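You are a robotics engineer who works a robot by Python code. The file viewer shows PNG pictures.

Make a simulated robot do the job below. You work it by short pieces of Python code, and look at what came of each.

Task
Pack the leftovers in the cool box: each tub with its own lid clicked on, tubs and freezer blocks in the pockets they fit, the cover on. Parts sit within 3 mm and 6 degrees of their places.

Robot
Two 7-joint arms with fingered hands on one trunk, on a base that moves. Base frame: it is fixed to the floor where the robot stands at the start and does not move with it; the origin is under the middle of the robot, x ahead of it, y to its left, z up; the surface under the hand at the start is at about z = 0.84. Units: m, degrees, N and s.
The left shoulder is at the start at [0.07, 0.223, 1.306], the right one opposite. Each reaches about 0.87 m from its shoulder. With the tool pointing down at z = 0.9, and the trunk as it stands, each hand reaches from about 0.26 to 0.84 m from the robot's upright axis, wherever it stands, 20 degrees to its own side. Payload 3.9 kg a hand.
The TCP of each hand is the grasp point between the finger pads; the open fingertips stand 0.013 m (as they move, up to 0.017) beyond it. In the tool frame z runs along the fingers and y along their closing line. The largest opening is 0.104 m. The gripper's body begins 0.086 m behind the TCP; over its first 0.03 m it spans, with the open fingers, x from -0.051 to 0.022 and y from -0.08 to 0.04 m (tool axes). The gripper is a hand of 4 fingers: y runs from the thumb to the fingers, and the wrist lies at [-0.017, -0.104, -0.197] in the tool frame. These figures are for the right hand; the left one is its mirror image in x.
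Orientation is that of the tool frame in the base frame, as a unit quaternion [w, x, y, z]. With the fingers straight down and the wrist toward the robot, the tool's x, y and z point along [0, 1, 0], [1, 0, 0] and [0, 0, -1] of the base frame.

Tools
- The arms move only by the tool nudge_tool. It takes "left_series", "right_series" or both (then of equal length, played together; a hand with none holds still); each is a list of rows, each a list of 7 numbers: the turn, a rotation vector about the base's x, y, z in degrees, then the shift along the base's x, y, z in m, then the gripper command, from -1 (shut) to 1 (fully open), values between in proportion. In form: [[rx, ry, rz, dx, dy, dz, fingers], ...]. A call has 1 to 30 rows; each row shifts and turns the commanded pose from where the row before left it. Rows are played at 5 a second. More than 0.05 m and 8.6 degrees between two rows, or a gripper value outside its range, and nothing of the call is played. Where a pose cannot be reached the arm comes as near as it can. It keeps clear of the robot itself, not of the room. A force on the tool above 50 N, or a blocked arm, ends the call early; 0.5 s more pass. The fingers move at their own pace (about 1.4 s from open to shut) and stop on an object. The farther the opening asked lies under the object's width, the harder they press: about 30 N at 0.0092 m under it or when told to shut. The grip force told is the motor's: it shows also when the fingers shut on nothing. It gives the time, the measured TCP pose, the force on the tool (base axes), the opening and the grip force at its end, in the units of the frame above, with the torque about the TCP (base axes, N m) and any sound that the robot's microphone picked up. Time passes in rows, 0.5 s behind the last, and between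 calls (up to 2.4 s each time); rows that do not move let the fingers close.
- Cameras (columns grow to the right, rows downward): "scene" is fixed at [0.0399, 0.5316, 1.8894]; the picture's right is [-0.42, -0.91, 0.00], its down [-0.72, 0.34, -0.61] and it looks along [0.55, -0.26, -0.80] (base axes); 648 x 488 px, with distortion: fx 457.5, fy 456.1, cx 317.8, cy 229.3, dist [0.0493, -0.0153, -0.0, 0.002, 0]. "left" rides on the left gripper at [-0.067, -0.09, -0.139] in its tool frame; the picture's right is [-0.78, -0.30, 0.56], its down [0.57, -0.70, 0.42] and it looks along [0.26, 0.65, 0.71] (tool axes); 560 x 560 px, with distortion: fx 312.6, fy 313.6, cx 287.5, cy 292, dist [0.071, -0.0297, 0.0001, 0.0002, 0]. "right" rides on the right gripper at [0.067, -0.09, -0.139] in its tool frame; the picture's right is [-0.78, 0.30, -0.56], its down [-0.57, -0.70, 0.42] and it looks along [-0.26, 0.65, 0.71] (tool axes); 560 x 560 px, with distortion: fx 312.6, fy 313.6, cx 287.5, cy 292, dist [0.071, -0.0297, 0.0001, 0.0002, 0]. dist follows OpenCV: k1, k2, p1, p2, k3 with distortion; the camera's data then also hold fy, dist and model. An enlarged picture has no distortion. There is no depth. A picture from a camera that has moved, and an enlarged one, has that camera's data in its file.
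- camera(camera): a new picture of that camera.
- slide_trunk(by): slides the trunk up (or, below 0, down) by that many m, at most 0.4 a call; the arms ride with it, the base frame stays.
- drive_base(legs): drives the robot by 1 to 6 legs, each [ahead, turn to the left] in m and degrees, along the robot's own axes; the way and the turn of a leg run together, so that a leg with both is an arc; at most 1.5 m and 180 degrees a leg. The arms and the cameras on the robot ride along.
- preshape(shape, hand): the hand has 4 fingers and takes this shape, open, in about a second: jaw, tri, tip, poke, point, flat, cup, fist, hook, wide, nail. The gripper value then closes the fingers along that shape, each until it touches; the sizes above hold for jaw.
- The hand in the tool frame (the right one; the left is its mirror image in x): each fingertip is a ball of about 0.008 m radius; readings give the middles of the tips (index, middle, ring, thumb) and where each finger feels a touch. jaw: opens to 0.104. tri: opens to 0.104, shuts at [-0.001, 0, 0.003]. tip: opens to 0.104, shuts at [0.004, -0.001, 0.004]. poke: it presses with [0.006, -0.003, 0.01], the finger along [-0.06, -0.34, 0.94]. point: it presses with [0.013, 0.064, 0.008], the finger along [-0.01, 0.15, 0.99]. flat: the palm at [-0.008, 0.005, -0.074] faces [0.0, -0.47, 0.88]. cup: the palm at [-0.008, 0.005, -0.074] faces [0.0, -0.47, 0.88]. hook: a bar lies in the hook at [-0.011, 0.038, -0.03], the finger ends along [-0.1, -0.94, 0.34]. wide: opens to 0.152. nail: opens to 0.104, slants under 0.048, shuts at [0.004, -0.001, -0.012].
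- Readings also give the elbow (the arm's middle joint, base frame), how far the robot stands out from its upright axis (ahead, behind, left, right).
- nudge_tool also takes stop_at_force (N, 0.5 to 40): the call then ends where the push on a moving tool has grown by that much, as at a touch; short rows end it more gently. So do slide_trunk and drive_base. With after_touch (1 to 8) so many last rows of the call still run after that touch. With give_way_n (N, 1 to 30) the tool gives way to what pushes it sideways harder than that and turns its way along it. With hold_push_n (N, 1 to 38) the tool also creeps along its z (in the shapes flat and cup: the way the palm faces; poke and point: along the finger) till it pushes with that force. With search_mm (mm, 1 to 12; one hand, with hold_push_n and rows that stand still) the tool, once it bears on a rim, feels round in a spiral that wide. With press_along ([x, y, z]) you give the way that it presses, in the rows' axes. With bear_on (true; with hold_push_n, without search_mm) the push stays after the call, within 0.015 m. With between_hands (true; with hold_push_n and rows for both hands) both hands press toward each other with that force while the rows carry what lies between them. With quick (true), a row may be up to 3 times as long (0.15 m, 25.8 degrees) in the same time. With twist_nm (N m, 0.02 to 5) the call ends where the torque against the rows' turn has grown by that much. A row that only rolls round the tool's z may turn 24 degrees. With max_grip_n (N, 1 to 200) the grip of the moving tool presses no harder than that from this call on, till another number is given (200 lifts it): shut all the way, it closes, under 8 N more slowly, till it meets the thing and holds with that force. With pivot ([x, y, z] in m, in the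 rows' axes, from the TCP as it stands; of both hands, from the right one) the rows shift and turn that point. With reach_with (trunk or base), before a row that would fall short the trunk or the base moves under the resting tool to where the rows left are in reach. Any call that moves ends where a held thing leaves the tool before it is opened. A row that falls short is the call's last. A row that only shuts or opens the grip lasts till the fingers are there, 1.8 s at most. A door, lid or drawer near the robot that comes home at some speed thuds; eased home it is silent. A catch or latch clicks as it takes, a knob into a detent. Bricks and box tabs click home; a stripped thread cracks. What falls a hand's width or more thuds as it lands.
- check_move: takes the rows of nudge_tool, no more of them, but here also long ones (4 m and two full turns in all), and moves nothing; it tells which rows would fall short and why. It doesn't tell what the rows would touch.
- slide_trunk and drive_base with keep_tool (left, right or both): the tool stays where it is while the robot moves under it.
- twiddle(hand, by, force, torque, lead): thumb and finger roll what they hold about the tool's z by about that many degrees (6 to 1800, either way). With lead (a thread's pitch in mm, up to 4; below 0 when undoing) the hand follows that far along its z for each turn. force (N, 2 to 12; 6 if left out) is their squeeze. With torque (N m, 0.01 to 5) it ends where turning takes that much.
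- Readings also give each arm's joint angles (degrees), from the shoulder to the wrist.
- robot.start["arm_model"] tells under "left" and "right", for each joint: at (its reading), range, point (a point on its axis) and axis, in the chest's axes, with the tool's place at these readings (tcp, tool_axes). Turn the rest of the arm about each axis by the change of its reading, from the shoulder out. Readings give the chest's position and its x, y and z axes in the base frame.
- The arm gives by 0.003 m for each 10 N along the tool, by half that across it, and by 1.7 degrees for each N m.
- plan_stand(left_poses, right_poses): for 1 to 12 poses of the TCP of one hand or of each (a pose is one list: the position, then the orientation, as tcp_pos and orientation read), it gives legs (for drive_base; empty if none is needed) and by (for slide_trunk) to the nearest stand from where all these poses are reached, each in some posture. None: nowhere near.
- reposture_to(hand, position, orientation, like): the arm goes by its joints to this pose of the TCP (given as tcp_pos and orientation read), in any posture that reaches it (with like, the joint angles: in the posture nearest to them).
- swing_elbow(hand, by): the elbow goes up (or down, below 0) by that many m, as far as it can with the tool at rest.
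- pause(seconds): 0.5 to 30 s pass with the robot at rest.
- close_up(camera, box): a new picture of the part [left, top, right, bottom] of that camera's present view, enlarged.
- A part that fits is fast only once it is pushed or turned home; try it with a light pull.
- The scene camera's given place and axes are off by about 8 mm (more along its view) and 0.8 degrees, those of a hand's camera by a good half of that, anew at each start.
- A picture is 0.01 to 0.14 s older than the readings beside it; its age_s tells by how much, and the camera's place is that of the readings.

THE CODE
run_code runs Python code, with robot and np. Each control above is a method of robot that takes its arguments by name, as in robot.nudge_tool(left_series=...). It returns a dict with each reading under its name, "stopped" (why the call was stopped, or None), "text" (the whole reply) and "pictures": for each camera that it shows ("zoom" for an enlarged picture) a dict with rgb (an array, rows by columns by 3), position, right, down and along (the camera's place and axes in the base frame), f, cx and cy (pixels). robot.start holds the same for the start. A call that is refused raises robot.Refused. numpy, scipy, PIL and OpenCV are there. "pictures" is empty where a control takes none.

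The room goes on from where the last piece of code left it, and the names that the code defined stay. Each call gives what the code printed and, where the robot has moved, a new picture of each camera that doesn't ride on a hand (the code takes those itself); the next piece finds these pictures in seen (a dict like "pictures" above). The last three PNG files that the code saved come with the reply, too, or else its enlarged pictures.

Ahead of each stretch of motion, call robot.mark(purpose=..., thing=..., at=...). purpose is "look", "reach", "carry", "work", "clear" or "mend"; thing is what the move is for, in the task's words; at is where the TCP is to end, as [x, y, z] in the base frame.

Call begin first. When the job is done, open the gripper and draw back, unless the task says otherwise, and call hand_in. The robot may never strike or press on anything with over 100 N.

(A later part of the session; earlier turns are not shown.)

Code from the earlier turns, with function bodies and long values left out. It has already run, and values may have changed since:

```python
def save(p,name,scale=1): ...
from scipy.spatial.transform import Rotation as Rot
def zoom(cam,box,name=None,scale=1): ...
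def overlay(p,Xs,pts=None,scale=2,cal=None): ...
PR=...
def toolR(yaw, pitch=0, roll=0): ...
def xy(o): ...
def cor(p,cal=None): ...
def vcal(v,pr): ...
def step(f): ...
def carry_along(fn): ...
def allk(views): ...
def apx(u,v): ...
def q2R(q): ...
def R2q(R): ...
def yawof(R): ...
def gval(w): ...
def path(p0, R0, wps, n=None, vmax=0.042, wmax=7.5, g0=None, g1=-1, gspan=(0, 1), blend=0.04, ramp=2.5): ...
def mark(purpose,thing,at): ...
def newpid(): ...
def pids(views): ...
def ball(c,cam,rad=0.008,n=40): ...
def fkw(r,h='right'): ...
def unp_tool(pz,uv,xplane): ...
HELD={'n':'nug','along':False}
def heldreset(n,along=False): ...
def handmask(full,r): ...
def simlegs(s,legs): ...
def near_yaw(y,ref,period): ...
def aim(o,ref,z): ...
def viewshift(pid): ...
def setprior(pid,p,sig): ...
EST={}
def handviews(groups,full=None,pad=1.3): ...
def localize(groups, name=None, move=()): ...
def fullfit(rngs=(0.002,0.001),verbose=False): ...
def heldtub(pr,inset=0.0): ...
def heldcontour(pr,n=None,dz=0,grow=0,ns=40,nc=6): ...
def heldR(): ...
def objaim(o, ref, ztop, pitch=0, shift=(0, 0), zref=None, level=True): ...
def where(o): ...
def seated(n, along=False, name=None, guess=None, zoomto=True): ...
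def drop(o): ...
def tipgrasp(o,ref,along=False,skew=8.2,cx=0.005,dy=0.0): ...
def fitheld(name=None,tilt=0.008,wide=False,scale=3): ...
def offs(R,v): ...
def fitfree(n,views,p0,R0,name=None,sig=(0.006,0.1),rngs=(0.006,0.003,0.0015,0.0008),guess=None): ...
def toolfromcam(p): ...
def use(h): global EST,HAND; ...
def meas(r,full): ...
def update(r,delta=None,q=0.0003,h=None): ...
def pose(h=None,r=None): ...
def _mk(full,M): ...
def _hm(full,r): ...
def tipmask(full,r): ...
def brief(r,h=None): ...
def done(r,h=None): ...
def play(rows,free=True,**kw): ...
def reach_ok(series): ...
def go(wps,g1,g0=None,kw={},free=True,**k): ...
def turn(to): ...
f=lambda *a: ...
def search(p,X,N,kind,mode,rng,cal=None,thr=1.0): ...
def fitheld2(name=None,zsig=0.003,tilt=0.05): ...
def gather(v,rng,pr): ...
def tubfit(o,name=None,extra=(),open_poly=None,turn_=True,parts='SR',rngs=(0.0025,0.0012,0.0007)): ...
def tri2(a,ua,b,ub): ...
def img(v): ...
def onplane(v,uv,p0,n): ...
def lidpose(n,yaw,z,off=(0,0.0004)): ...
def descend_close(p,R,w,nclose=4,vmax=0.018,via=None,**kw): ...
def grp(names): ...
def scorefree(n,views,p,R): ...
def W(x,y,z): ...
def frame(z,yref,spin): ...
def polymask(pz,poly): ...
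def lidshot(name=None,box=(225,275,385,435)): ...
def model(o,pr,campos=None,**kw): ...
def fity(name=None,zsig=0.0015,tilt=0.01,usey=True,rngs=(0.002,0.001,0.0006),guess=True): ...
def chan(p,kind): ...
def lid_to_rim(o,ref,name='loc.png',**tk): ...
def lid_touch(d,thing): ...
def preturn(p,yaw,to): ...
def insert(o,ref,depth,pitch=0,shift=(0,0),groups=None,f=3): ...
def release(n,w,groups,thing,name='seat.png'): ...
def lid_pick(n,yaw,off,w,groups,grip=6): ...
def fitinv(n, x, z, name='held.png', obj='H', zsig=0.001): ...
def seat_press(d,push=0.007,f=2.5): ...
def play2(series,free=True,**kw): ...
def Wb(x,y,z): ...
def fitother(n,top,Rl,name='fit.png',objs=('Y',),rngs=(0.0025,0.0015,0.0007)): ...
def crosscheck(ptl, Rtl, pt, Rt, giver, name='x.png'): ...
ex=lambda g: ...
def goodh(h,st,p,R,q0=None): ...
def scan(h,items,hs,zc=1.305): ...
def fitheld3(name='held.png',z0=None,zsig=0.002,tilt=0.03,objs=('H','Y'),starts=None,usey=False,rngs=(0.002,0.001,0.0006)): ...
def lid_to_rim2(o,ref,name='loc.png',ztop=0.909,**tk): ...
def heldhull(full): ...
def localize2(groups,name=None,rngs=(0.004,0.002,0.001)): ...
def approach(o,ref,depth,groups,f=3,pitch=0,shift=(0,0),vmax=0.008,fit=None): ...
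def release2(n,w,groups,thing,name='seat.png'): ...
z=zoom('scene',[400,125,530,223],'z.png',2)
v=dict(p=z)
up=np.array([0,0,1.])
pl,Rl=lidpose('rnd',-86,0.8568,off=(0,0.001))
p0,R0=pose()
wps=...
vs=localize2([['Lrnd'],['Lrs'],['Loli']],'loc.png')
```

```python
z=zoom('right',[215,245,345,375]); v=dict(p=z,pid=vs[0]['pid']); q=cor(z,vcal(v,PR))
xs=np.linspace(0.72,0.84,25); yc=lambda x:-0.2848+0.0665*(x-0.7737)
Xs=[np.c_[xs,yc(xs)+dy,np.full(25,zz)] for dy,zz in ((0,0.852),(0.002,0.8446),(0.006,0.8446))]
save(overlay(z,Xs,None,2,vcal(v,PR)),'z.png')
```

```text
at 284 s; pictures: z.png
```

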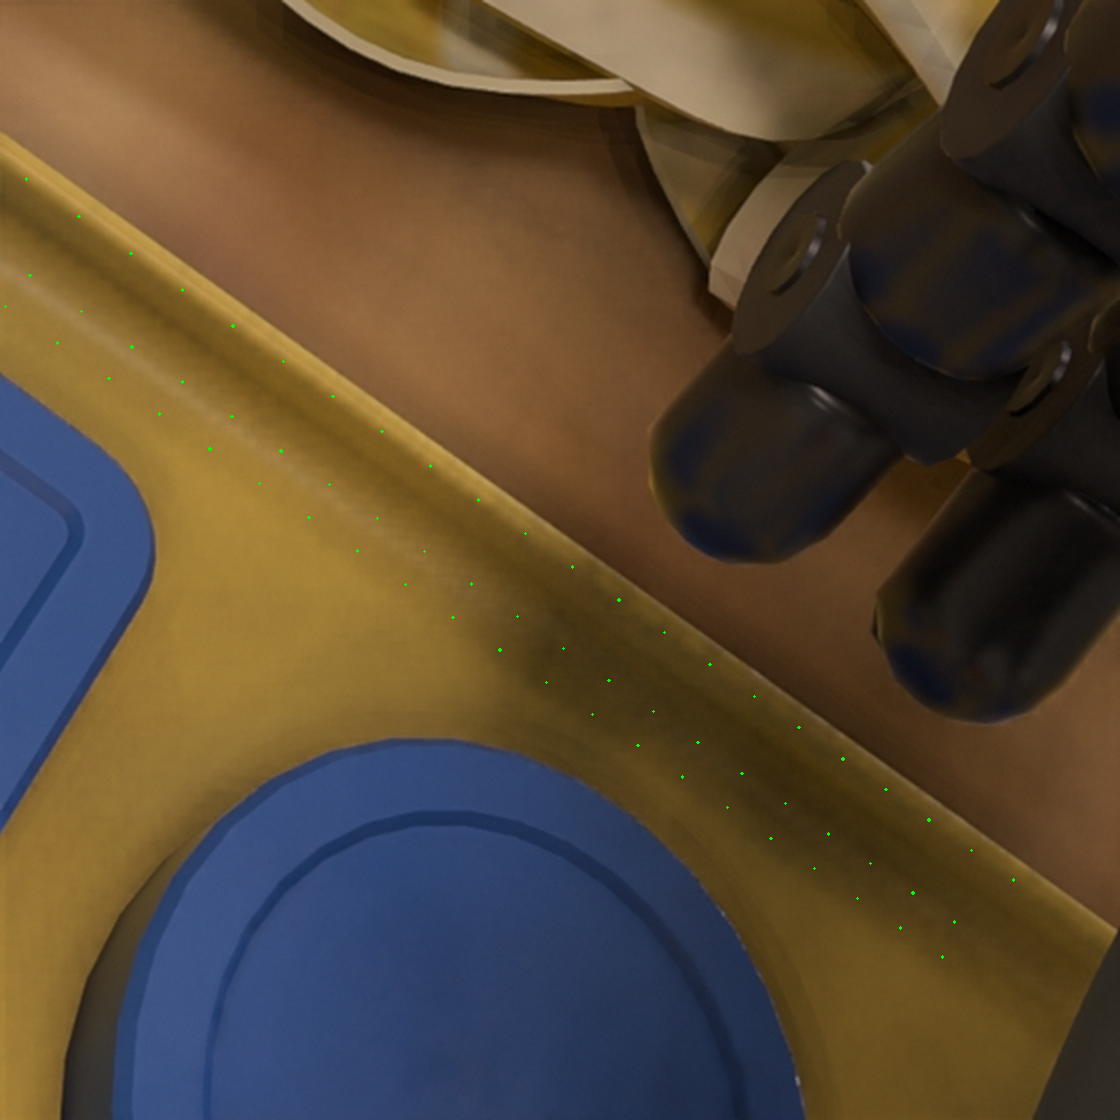

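```python
def lid_down(n,yaw,off,w,groups):
    p,R=lidpose(n,yaw,0.8570,off=off)
    r=go([(p+[0,0,0.014],R)],gval(w),vmax=0.014,ramp=1.5)
    localize2(groups); d=p+[0,0,0.014]-EST['p']; print('to go',(d*1000).round(1))
    rows=[[0,0,0,d[0],d[1],-0.001,gval(w)],[0,0,0,0,0,-0.004+d[2],gval(w)],[0,0,0,0,0,-0.004,gval(w)],[0,0,0,0,0,-0.003,gval(w)],[0,0,0,0,0,-0.002,gval(w)]]
    r=play(rows,stop_at_force=4); save(zoom('right',[205,270,375,440]),'z.png',2); return r
r=lid_down('rnd',-86,(-0.0003,0.0033),0.066,[['Lrnd'],['Loli']])
vs=localize2([['Loli']])
```

```text
t 284.5 stop=None right [ 0.7543 -0.2355  0.8696] F [0.3, 0.5, 0.5] T [-0.04, 0.02, -0.03] open 0.0653 grip 0.1 
  q [-30.9, 35.3, 54.1, 62.4, 9.6, -67.4, 77.5] elbow [0.4372, 0.0449, 1.1141] base [0.1648, 0.35, 50.5] chest z 1.3054
   reading minus reckoning mm [-2.6 -1.  -0.5]
   est [ 0.7559 -0.2343  0.8708] yaw -85.91 [-0.0031 -0.0016 -1.    ] tips [[0.0106, 0.0401, 0.0041], [-0.0113, 0.0399, 0.0038], [-0.0301, -0.0077, -0.0545], [-0.0007, -0.0409, 0.0027]]
v66_ Lrnd:96/0.09 Loli:130/0.06
localized [ 0.7543 -0.2347  0.8702] shift mm [-1.6  -0.39 -0.62] rot [ 0.01 -0.01 -0.01] sd [0.22 0.2  0.32]
to go [2.5 0.7 0.8]
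t 286.0 stop=None right [ 0.7587 -0.2365  0.8569] F [0.4, 0.1, 0.0] T [-0.04, 0.01, -0.03] open 0.0653 grip 0.0 
  q [-29.4, 36.4, 53.0, 58.6, 9.2, -65.1, 78.0] elbow [0.4437, 0.0495, 1.1132] base [0.1648, 0.35, 50.5] chest z 1.3054
   reading minus reckoning mm [ 1.8 -1.4  1.4]
   est [ 0.7574 -0.2345  0.8574] yaw -85.94 [-0.001  -0.0016 -1.    ] tips [[0.0106, 0.0401, 0.0041], [-0.0113, 0.0399, 0.0038], [-0.0301, -0.0077, -0.0545], [-0.0007, -0.0409, 0.0027]]
v67_ Loli:130/0.01
localized [ 0.7582 -0.236   0.8577] shift mm [ 0.81 -1.53  0.24] rot [-0. -0. -0.] sd [0.24 0.2  0.44]
at 286 s; pictures: scene, z.png
```

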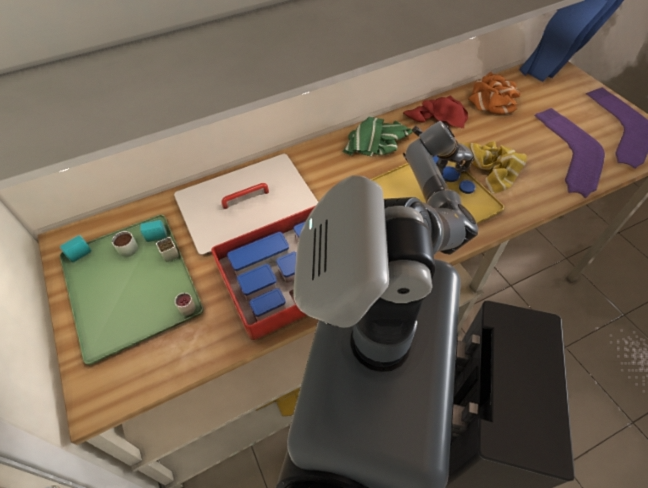

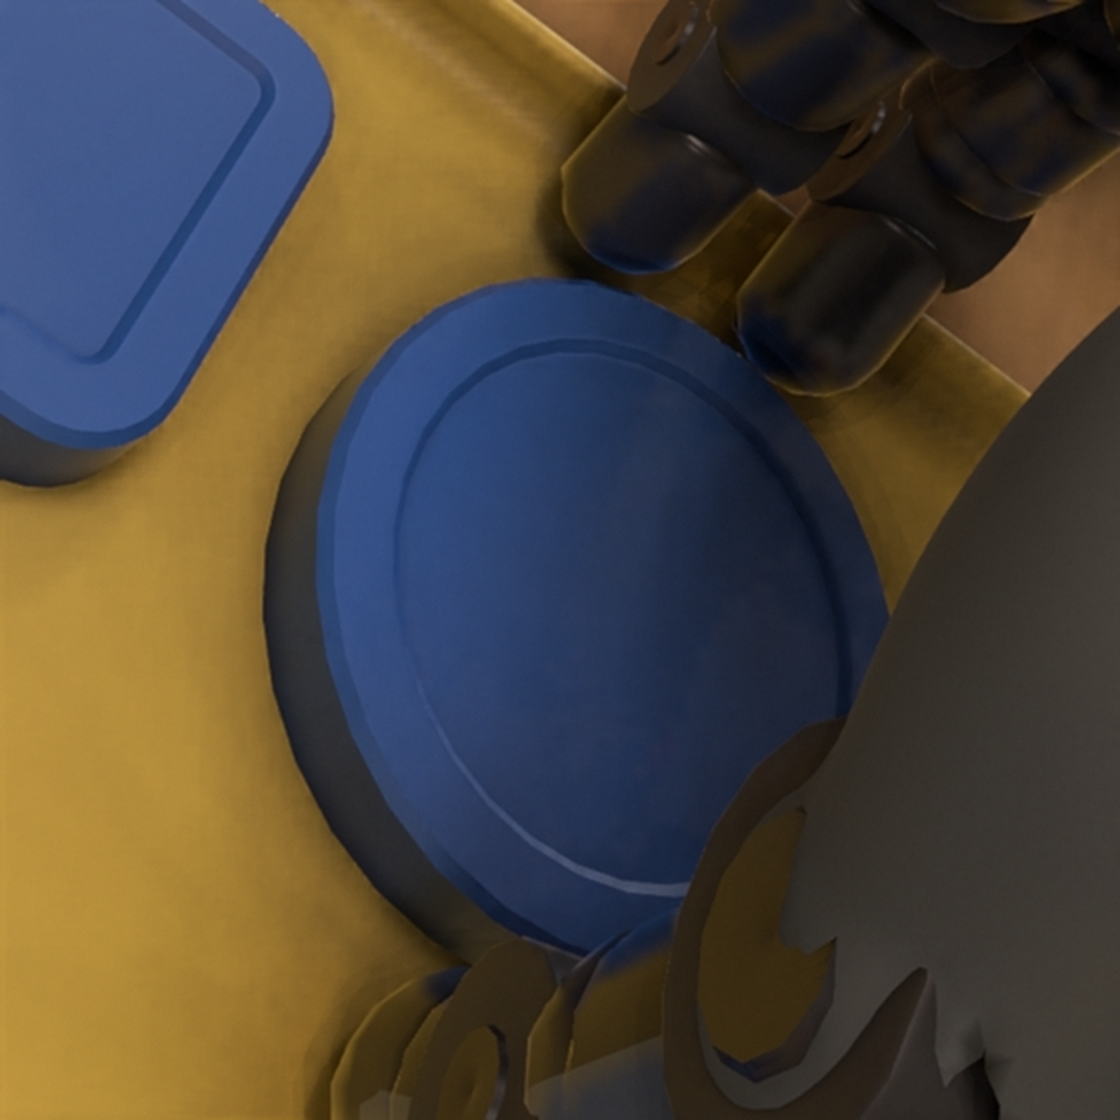

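```python
w=gval(0.066)
r=play([[0,0,0,-0.001,0,-0.0013,w]]+[[0,0,0,0,0,0,-1]]*4,max_grip_n=6)
heldreset('rnd'); HELD.update(tub=False,z=0.0025); PR['H.z']=0.0025
fity('held.png'); vs=localize2([['Loli']])
```

```text
t 287.7 stop=None right [ 0.7571 -0.2374  0.8579] F [-0.1, -0.1, 1.1] T [-0.02, -0.05, 0.01] open 0.0523 grip 6.0 
  q [-29.4, 36.2, 53.0, 58.8, 9.0, -65.1, 78.1] elbow [0.4438, 0.053, 1.1111] base [0.1648, 0.35, 50.5] chest z 1.3054
   right_mean force : [-0.01, 0.02, 1.12]
   right_touch : [[0.0093, 0.0301, 0.0067], [-0.0083, 0.0282, 0.0043], None, [0.0011, -0.0296, 0.0026]]
   reading minus reckoning mm [0.2 0.3 1.4]
   est [ 0.7573 -0.2359  0.8568] yaw -85.96 [-0.0011 -0.0018 -1.    ] tips [[0.0097, 0.0342, 0.0042], [-0.0111, 0.0342, 0.0044], [-0.03, -0.0067, -0.06], [0.0, -0.0359, 0.0032]]
right Y:82/0.04
tips middle y -0.85  H.x=-0.88(0.18) H.y=-0.36(0.32) H.z=2.09(0.51) H.a=0.00(0.01) H.rx=0.47(0.47) H.ry=0.21(0.45)
v68_ Loli:130/0.01
localized [ 0.7573 -0.2359  0.857 ] shift mm [-0.    0.04  0.22] rot [-0. -0. -0.] sd [0.24 0.2  0.44]
at 288 s; pictures: scene, held.png
```

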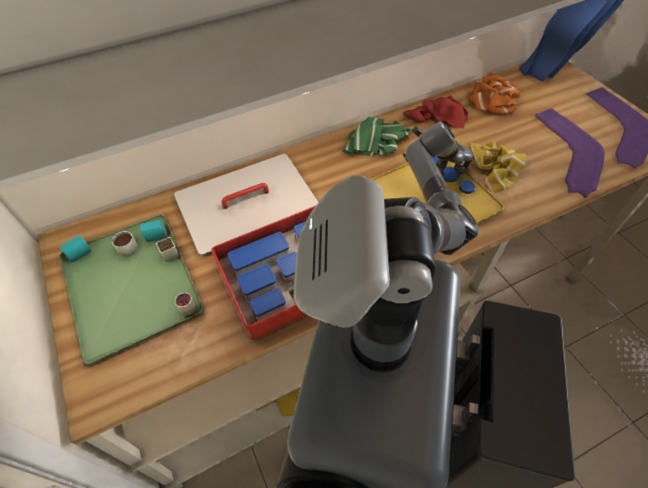

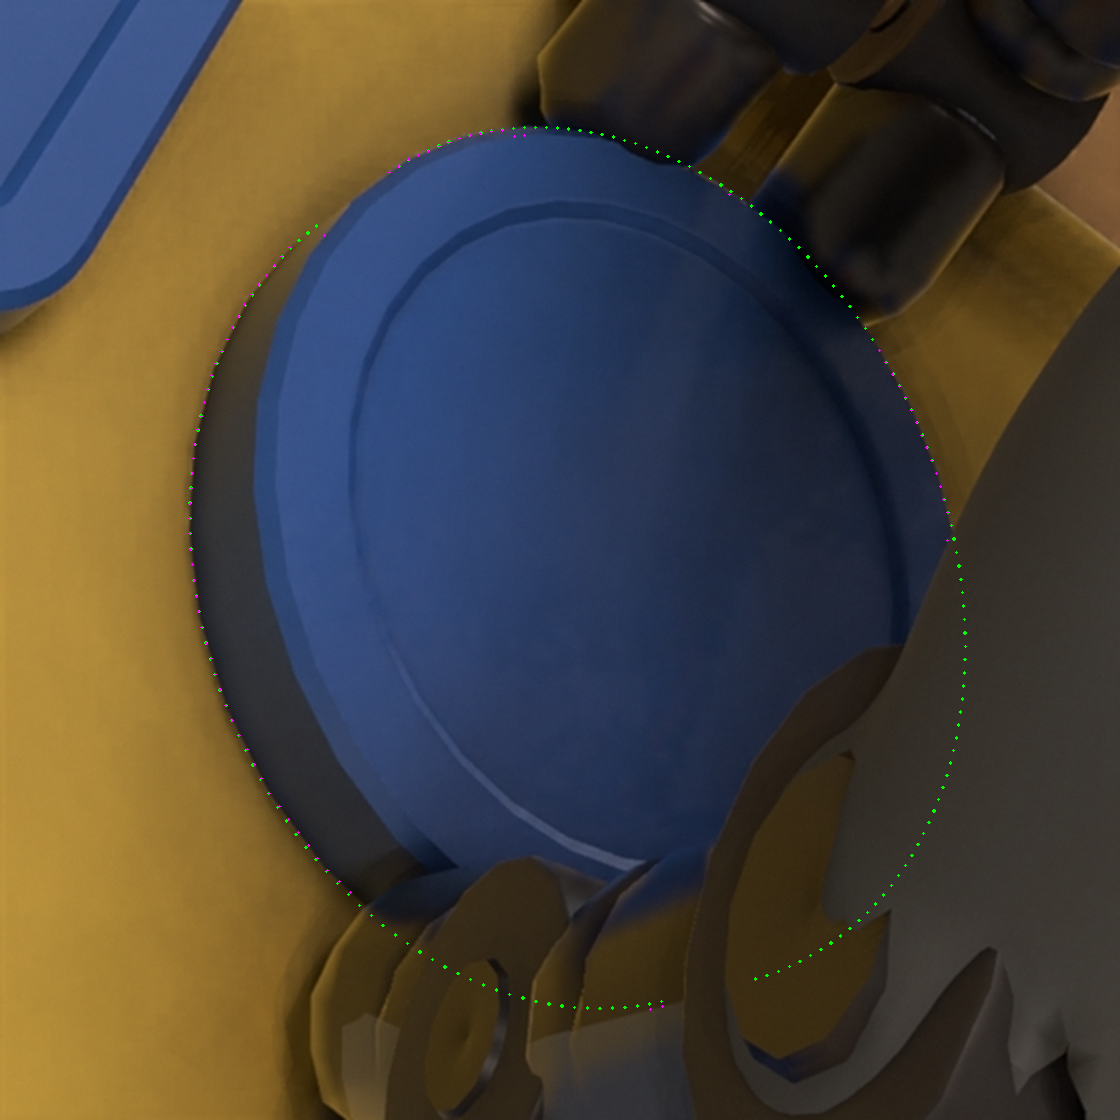

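```python
def rim_y(x): return 0.0722+0.0658*(x-0.75)-0.0017
def to_left_rim(x=0.77,yaw=-86.2,half=0.030,via=None):
    p0,R0=pose(); R1=toolR(yaw); pr_=np.array([x,rim_y(x),0.8675])-R1@[PR['H.x'],PR['H.y'],0]
    wps=[(p0+(via if via is not None else [0,0.012,0])+np.array([0,0,0.0035]),R0),(np.array([pr_[0],pr_[1]-half-0.07,0.8610]),R1),(np.array([pr_[0],pr_[1]-half-0.03,0.8700]),R1),(pr_+[0,-0.012,0.0025],R1),(pr_,R1)]
    rows,pts=path(p0,R0,wps,g1=-1,vmax=0.046,blend=0.012,ramp=2); print(len(rows),pts.round(4)[:,1:].tolist())
    return rows,pr_
rows,pr_=to_left_rim()
mark('carry','lid of the large round tub',objaim('Trnd',40,0.899,zref=PR['zt'],level=False)[0])
if reach_ok({'right':rows}):
    r=play(rows); fity('held.png'); save(EST['full'],'r.png',2); print(pr_-EST['p'])
```

```text
9 [[-0.2359, 0.857], [-0.2252, 0.8598], [-0.1922, 0.8606], [-0.1481, 0.8607], [-0.104, 0.8608], [-0.0598, 0.8609], [-0.016, 0.8638], [0.0275, 0.87], [0.0607, 0.8695], [0.0715, 0.8675]]
t 290.0 stop=None right [0.7702 0.0688 0.8688] F [0.5, 0.2, 0.4] T [0.0, -0.04, 0.0] open 0.0524 grip 5.9 
  q [-18.9, 15.4, 34.9, 99.3, -13.4, -99.4, 97.4] elbow [0.4015, 0.1448, 1.04] base [0.1648, 0.35, 50.5] chest z 1.3041
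   right_touch : [[0.0071, 0.0275, 0.0029], [-0.0088, 0.028, 0.0042], None, [0.0007, -0.0293, 0.0029]]
   reading minus reckoning mm [-0.6 -1.7  2.5]
   est [0.7704 0.0702 0.8694] yaw -86.60 [-0.0048 -0.0045 -1.    ] tips [[0.0102, 0.0334, 0.0031], [-0.0111, 0.0342, 0.0044], [-0.0298, -0.0056, -0.0639], [0.0, -0.0359, 0.0032]]
right Y:72/0.10
tips middle y -1.05  H.x=-0.75(0.19) H.y=-0.93(0.36) H.z=2.12(0.55) H.a=0.00(0.01) H.rx=-0.07(0.49) H.ry=0.04(0.47)
[ 0.0005  0.0013 -0.0019]
at 290 s; pictures: scene, held.png, r.png
```

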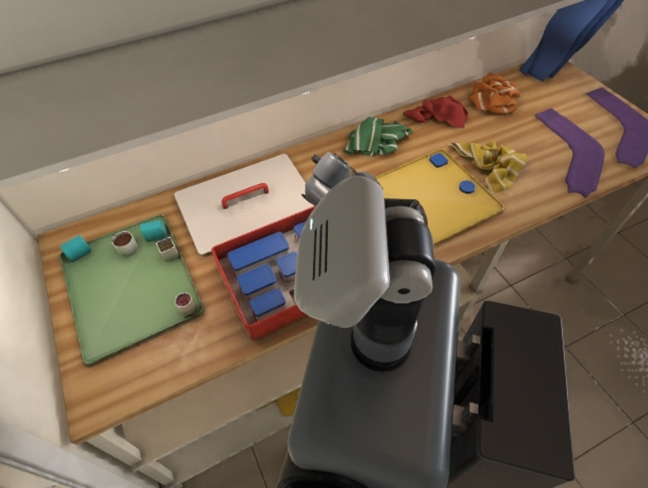

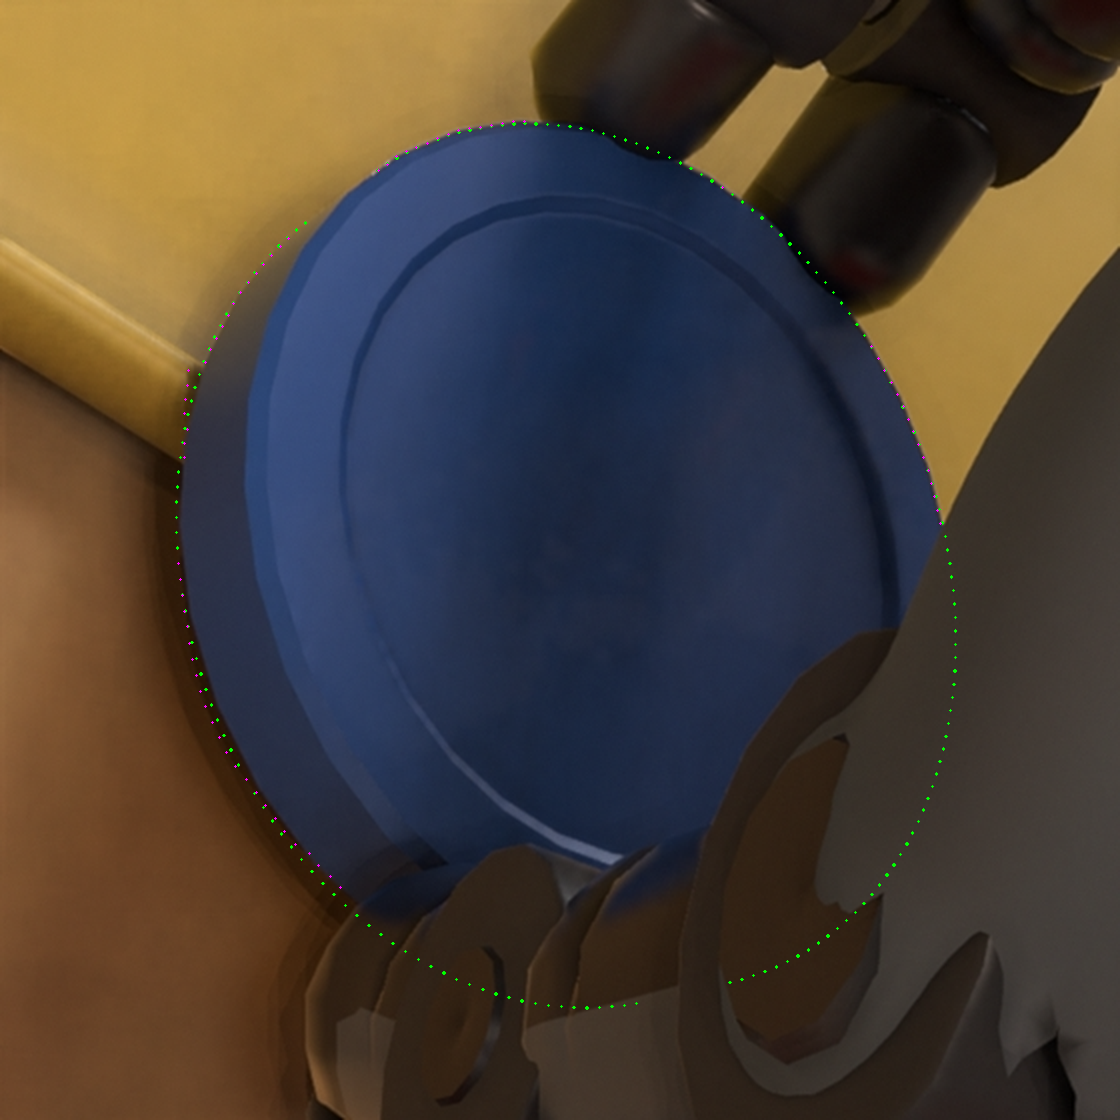

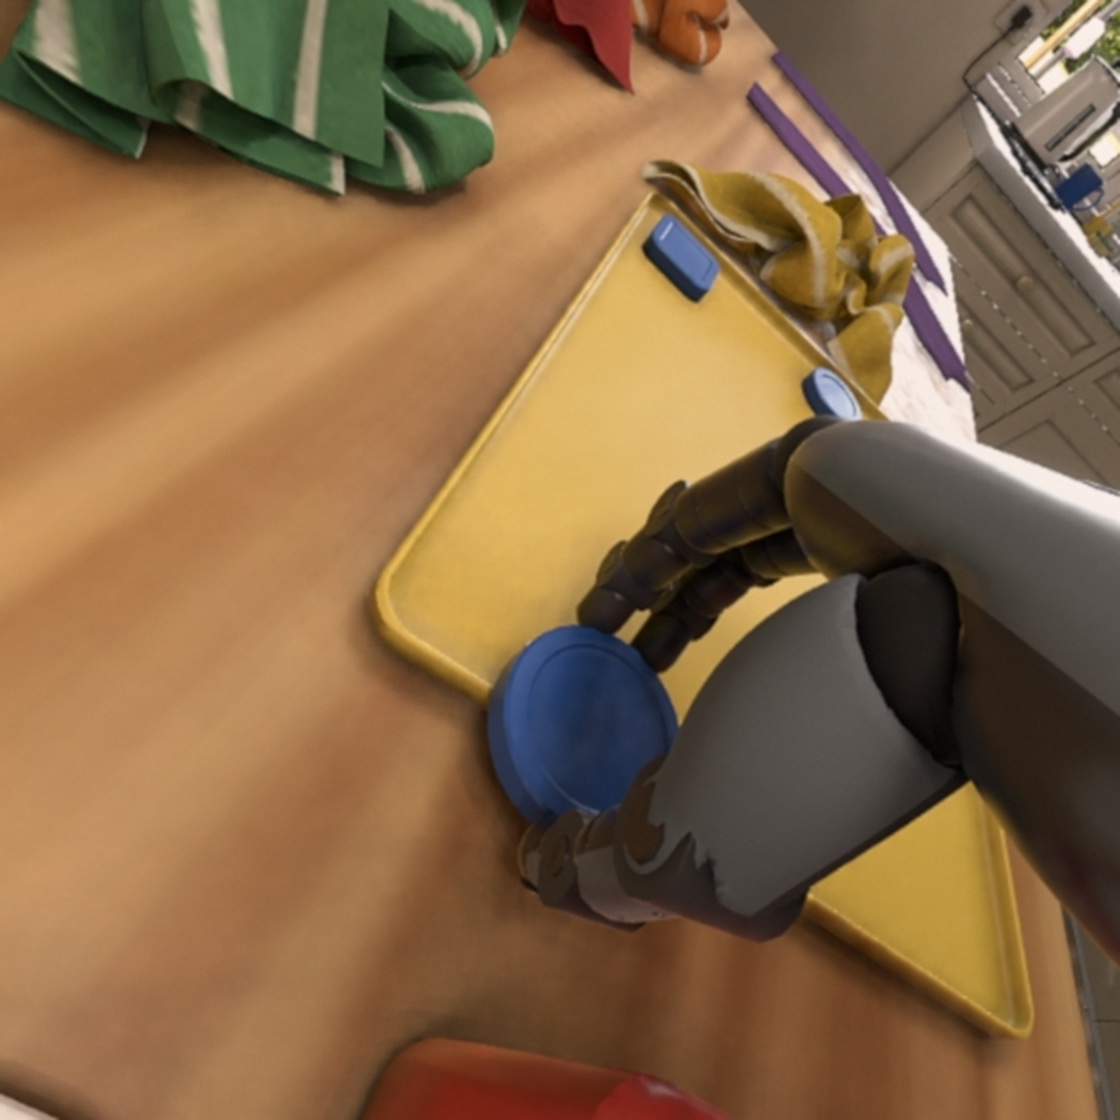

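```python
r=seat_press(np.array([0.001,0.002,0]),push=0.0065)
HELD['z']=0.0; fity('held.png',zsig=0.003,tilt=0.04,rngs=(0.003,0.0015,0.0007))
```

```text
t 292.2 stop=None right [0.7703 0.0697 0.8585] F [-0.4, -0.3, 3.4] T [-0.02, 0.02, -0.01] open 0.0519 grip 6.7 
  q [-18.5, 15.1, 34.5, 97.6, -13.9, -97.9, 98.1] elbow [0.4044, 0.1477, 1.0405] base [0.1648, 0.35, 50.5] chest z 1.3041
   right_touch : [[0.009, 0.0283, 0.0038], [-0.0088, 0.0268, 0.0033], None, [0.0, -0.0292, 0.0027]]
   a touch in row 4; it went on from row 7 : 
   est [0.7702 0.071  0.8591] yaw -86.53 [-0.0053 -0.004  -1.    ] tips [[0.0102, 0.0334, 0.0031], [-0.0108, 0.0329, 0.0043], [-0.0298, -0.0056, -0.0639], [-0.0004, -0.0355, 0.003]]
right Y:57/0.12
tips middle y -1.17  H.x=0.66(0.30) H.y=-0.99(0.38) H.z=-0.51(0.68) H.a=0.00(0.01) H.rx=2.38(0.94) H.ry=1.59(0.99)
at 292 s; pictures: scene, held.png
```

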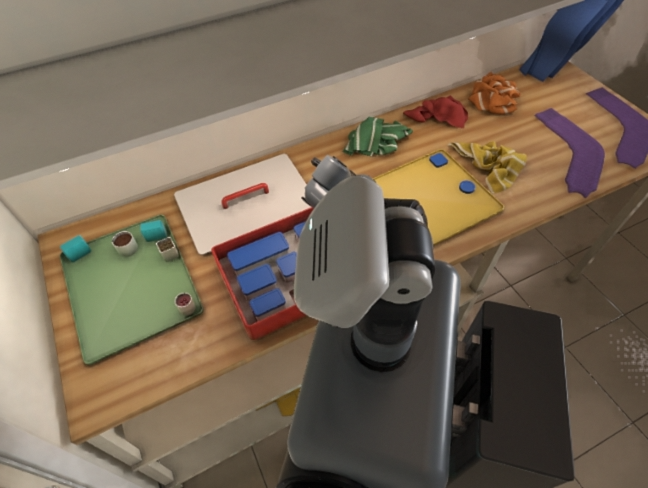

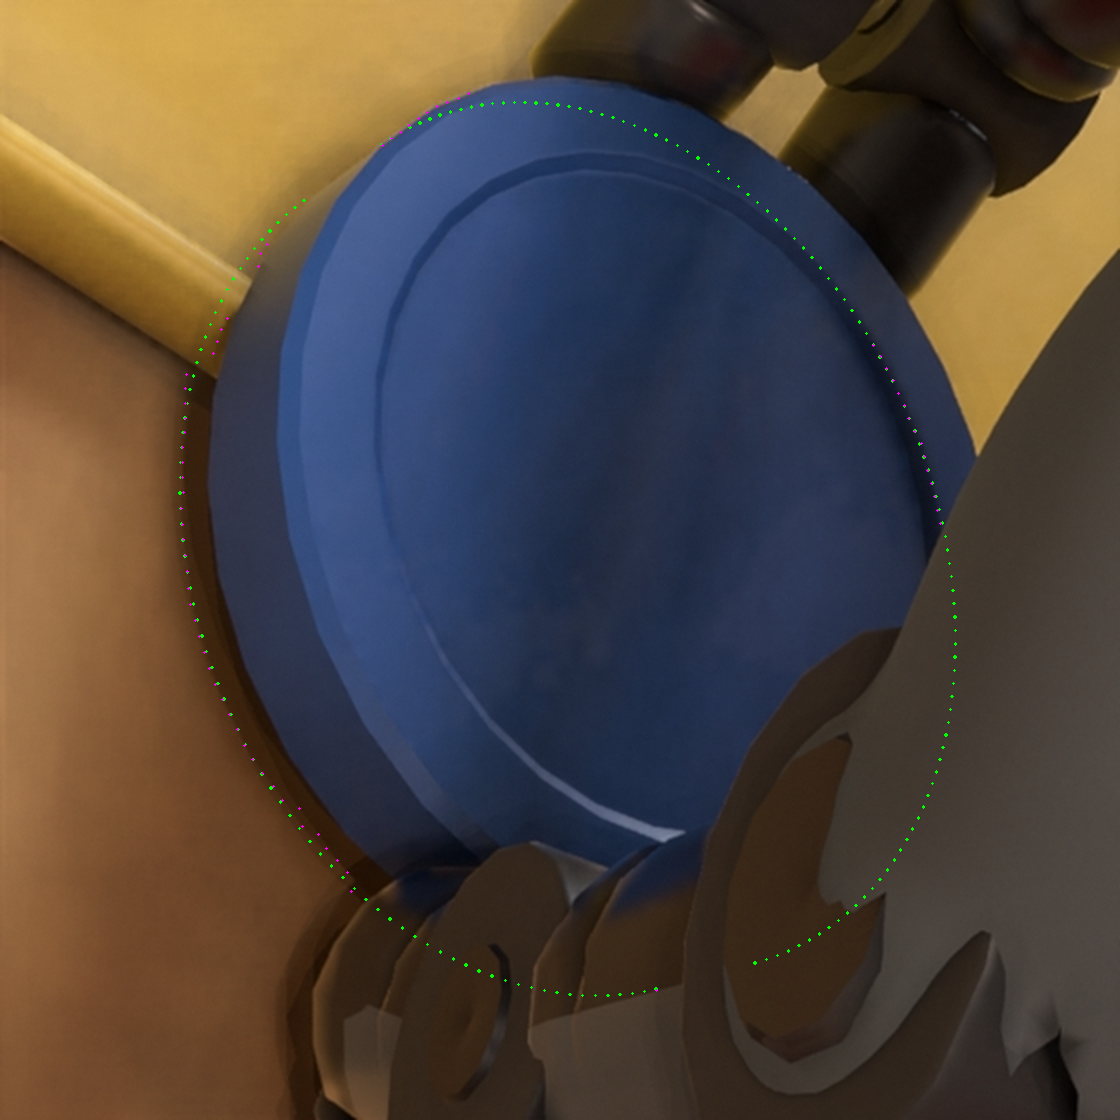

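```python
PR.update({'H.x':-0.0008,'H.y':-0.001,'H.z':-0.003,'H.a':0,'H.rx':0,'H.ry':0}); HELD['z']=-0.003
v=fitheld3(zsig=0.002,tilt=0.06,objs=('H',),rngs=(0.003,0.0015,0.0007))
```

```text
held (matched 58 mm): H.x=0.20(0.46) H.y=0.06(0.90) H.z=-3.19(1.43) H.a=-0.00(0.01) H.rx=-0.19(1.63) H.ry=0.13(1.00)
at 292 s; pictures: held.png
```

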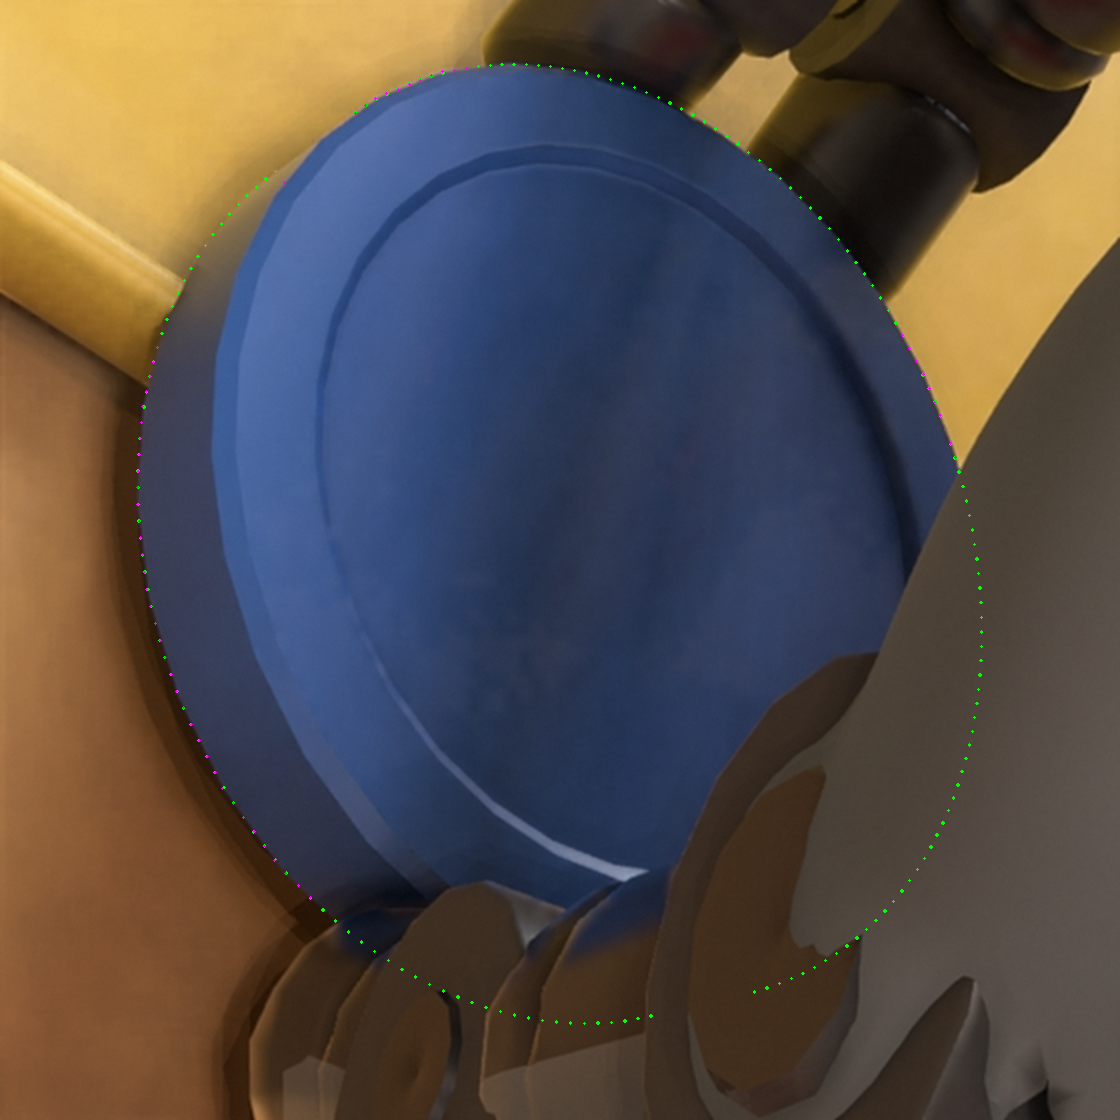

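```python
PR.update({'H.x':0.0,'H.y':-0.0005,'H.z':-0.003,'H.a':0,'H.rx':0,'H.ry':0})
p,R=objaim('Trnd',40,0.940,zref=PR['zt'],level=False); p0,R0=pose()
wps=[(p0+[0,0,0.035],R0),(p0+[0.02,0.005,0.10],toolR(-78)),(np.array([0.86,0.36,0.97]),toolR(-20)),(p+[-0.005,-0.03,0.025],toolR(37)),(p,R)]
rows,pts=path(p0-[0,0,0.001],R0,wps,g1=-1,vmax=0.046,blend=0.03); print(len(rows))
if reach_ok({'right':rows}):
    r=play(rows,free=False,max_grip_n=10)
    v=fitheld3(zsig=0.001,tilt=0.04,objs=('H',))
    vs=tubfit('Trnd','loc.png',parts='SRU',rngs=(0.005,0.0025,0.0012,0.0007)); save(EST['full'],'r.png',2)
```

```text
21
t 296.8 stop=None right [0.9148 0.7192 0.937 ] F [0.2, 1.1, 0.6] T [0.0, -0.01, 0.01] open 0.0494 grip 10.2 
  q [44.9, 26.4, -18.4, 49.7, 22.9, -54.7, 22.9] elbow [0.6006, 0.3899, 1.1486] base [0.1648, 0.35, 50.5] chest z 1.3044
   right_touch : [[0.0098, 0.0281, 0.0041], [-0.0088, 0.0271, 0.0039], None, [0.0013, -0.0294, 0.0021]]
   est [0.9147 0.7204 0.9371] yaw 39.91 [-0.0029  0.0003 -1.    ] tips [[0.0102, 0.0334, 0.0031], [-0.0111, 0.0316, 0.004], [-0.0298, -0.0056, -0.0639], [-0.0004, -0.0348, 0.003]]
held (matched 71 mm): H.x=0.92(0.27) H.y=0.33(0.55) H.z=-2.88(0.84) H.a=0.00(0.01) H.rx=0.38(1.01) H.ry=1.07(0.77)
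v69_ Rrnd:45/0.03 Urnd:53/0.04
localized [0.9154 0.7209 0.9371] shift mm [ 0.74  0.48 -0.04] rot [-0.01 -0.   -0.  ] sd [0.32 0.42 1.01] turn 0.00
at 297 s; pictures: scene, held.png, loc.png, r.png
```

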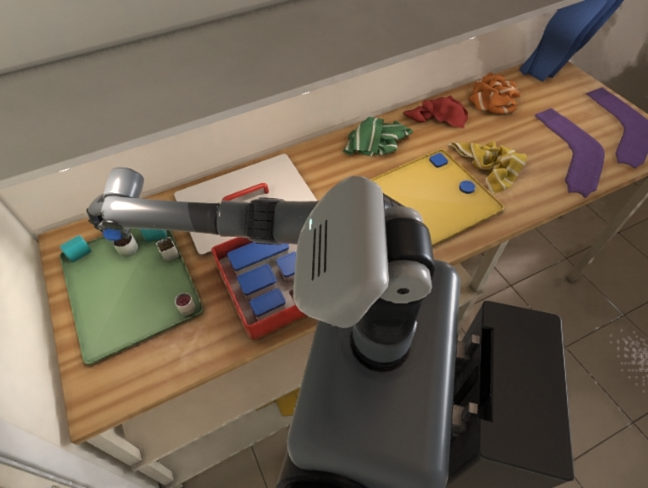

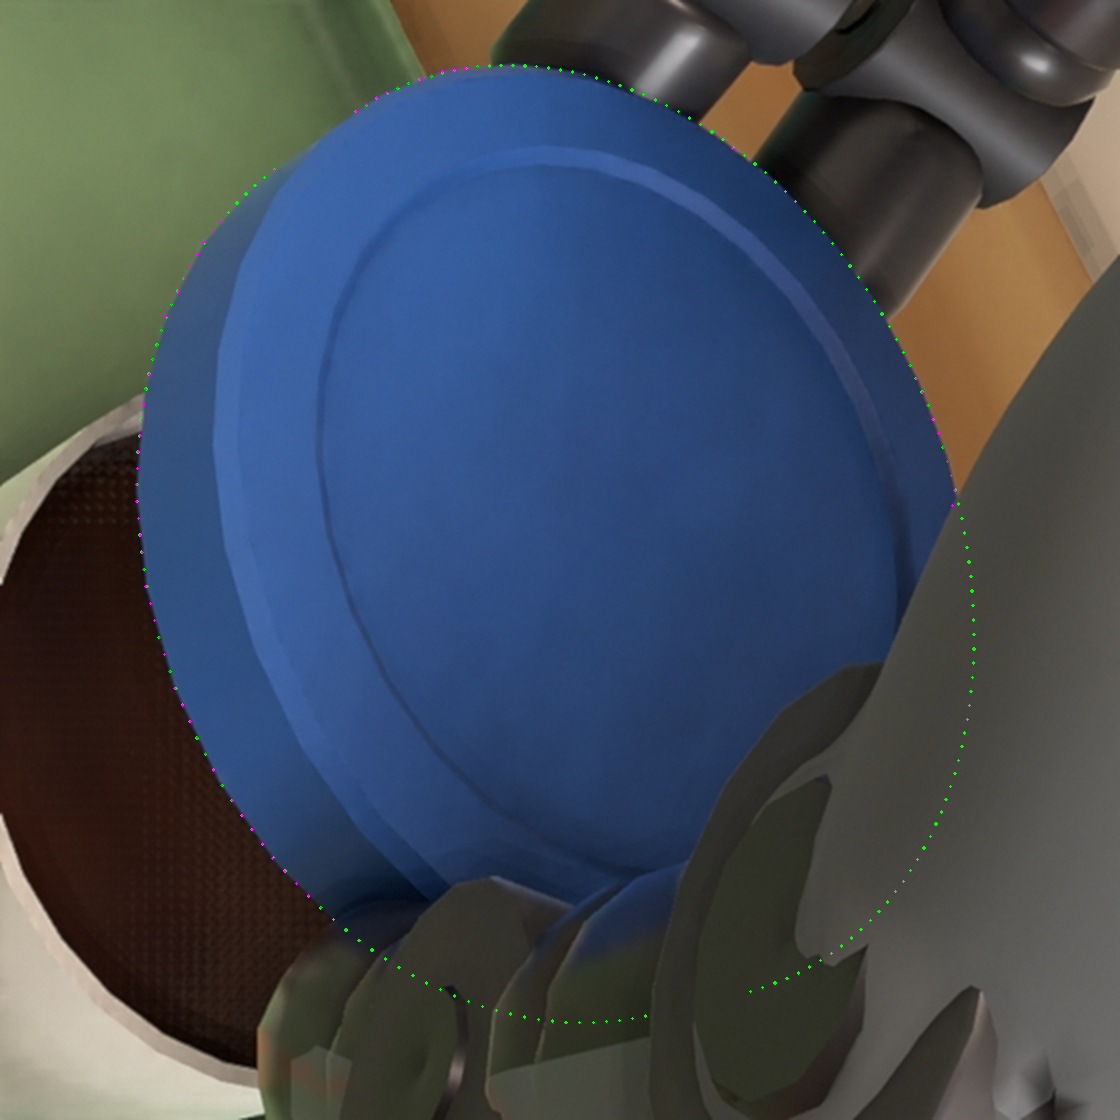

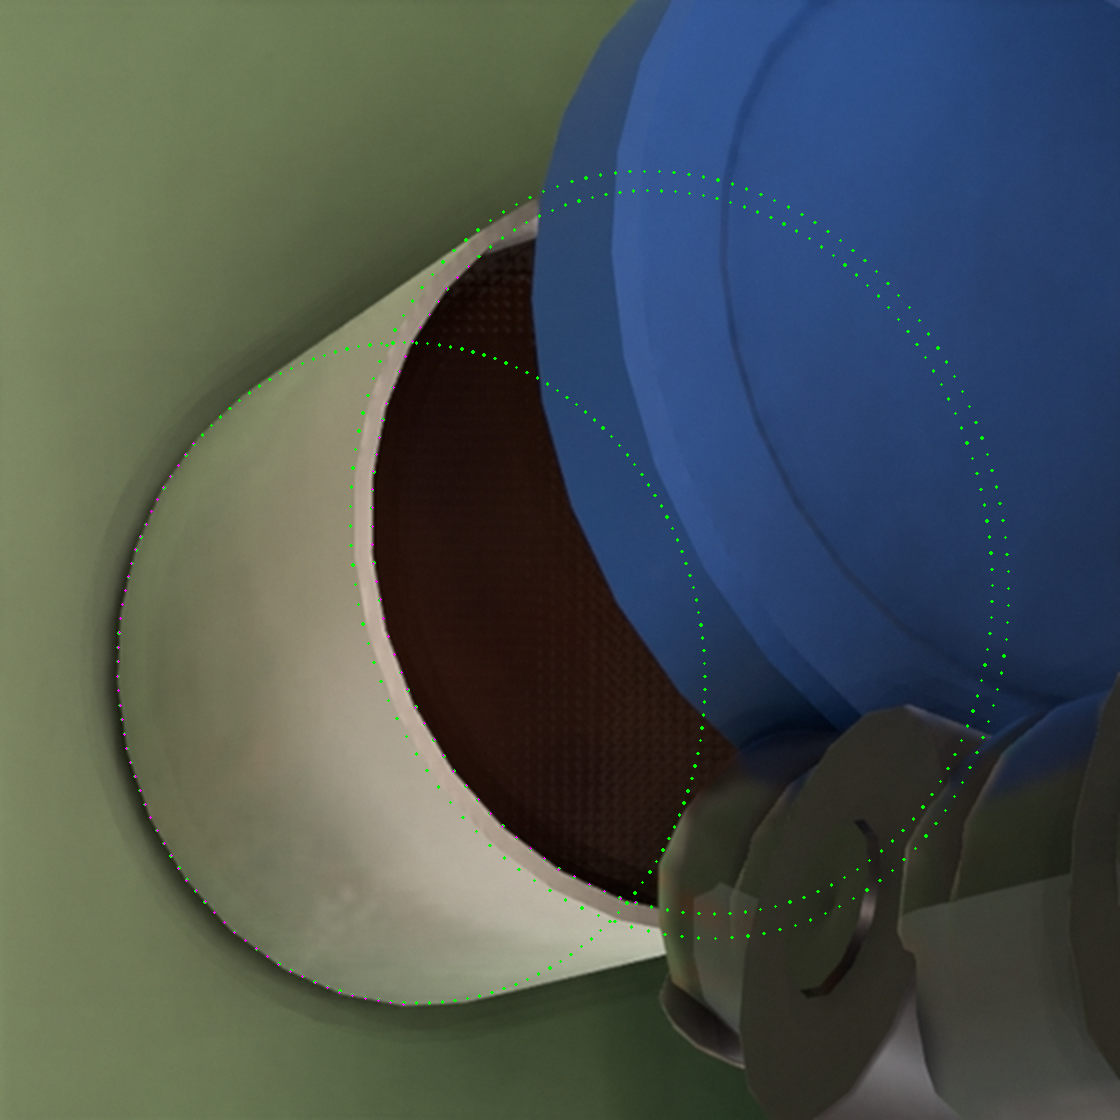

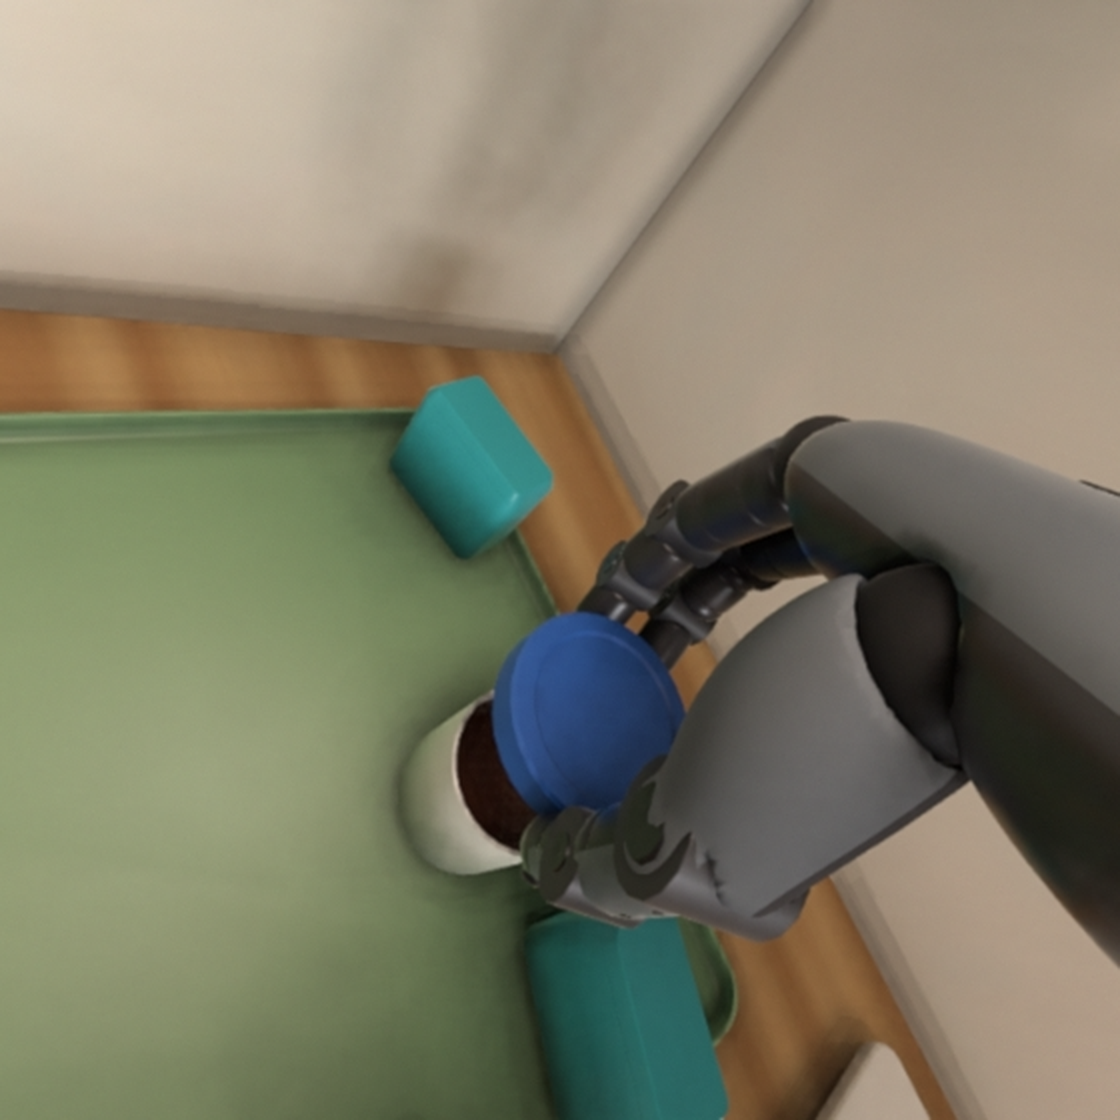

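```python
K2X=dict(p=zoom('right',[185,180,290,285]),pid=vs[0]['pid'])
HELD['z']=-0.0032
def lid_to_rim3(o,ref,name='loc.png',ztop=0.909,**tk):
    p,R=objaim(o,ref,ztop,zref=PR['zt'],level=False)
    r=go([(p+[0,0,0.008],R),(p,R)],-1,vmax=0.02,blend=0.008)
    vs=tubfit(o,name,parts='U',**tk); fitheld3(zsig=0.0004,tilt=0.03,objs=('H',))
    p,R=objaim(o,ref,ztop,zref=PR['zt'],level=False); d=p-EST['p']; print('to go mm',(d*1000).round(2),np.degrees(Rot.from_matrix(R@EST['R'].T).as_rotvec()).round(2))
    return d
v=fitheld3(zsig=0.0004,tilt=0.03,objs=('H',),name=None)
d=lid_to_rim3('Trnd',40)
```

```text
held (matched 71 mm): H.x=1.00(0.15) H.y=0.16(0.27) H.z=-3.15(0.39) H.a=0.00(0.01) H.rx=0.62(0.76) H.ry=1.06(0.71)
t 298.2 stop=None right [0.9163 0.714  0.9059] F [-0.5, -0.6, 0.0] T [-0.01, 0.02, 0.01] open 0.0494 grip 10.5 
  q [45.0, 25.1, -19.2, 44.1, 23.5, -49.4, 21.6] elbow [0.5968, 0.3923, 1.1432] base [0.1648, 0.35, 50.5] chest z 1.3044
   right_touch : [[0.0083, 0.0279, 0.0043], [-0.0091, 0.0267, 0.0029], None, [0.0013, -0.0295, 0.0023]]
   reading minus reckoning mm [ 0.9 -1.   0.9]
   est [0.9161 0.717  0.9062] yaw 40.29 [-0.0042  0.0027 -1.    ] tips [[0.0102, 0.0334, 0.0031], [-0.0111, 0.0316, 0.004], [-0.0298, -0.0056, -0.0639], [-0.0004, -0.0348, 0.003]]
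v70_ Urnd:55/0.04
localized [0.9168 0.7165 0.9062] shift mm [ 0.79 -0.49 -0.01] rot [ 0.   -0.01  0.  ] sd [0.41 0.51 1.27] turn 0.00
held (matched 70 mm): H.x=1.00(0.15) H.y=0.18(0.27) H.z=-3.14(0.39) H.a=0.00(0.01) H.rx=0.65(0.76) H.ry=1.05(0.71)
to go mm [-1.12  0.86 -0.31] [-0.16 -0.24 -0.29]
at 298 s; pictures: scene, loc.png, held.png
```

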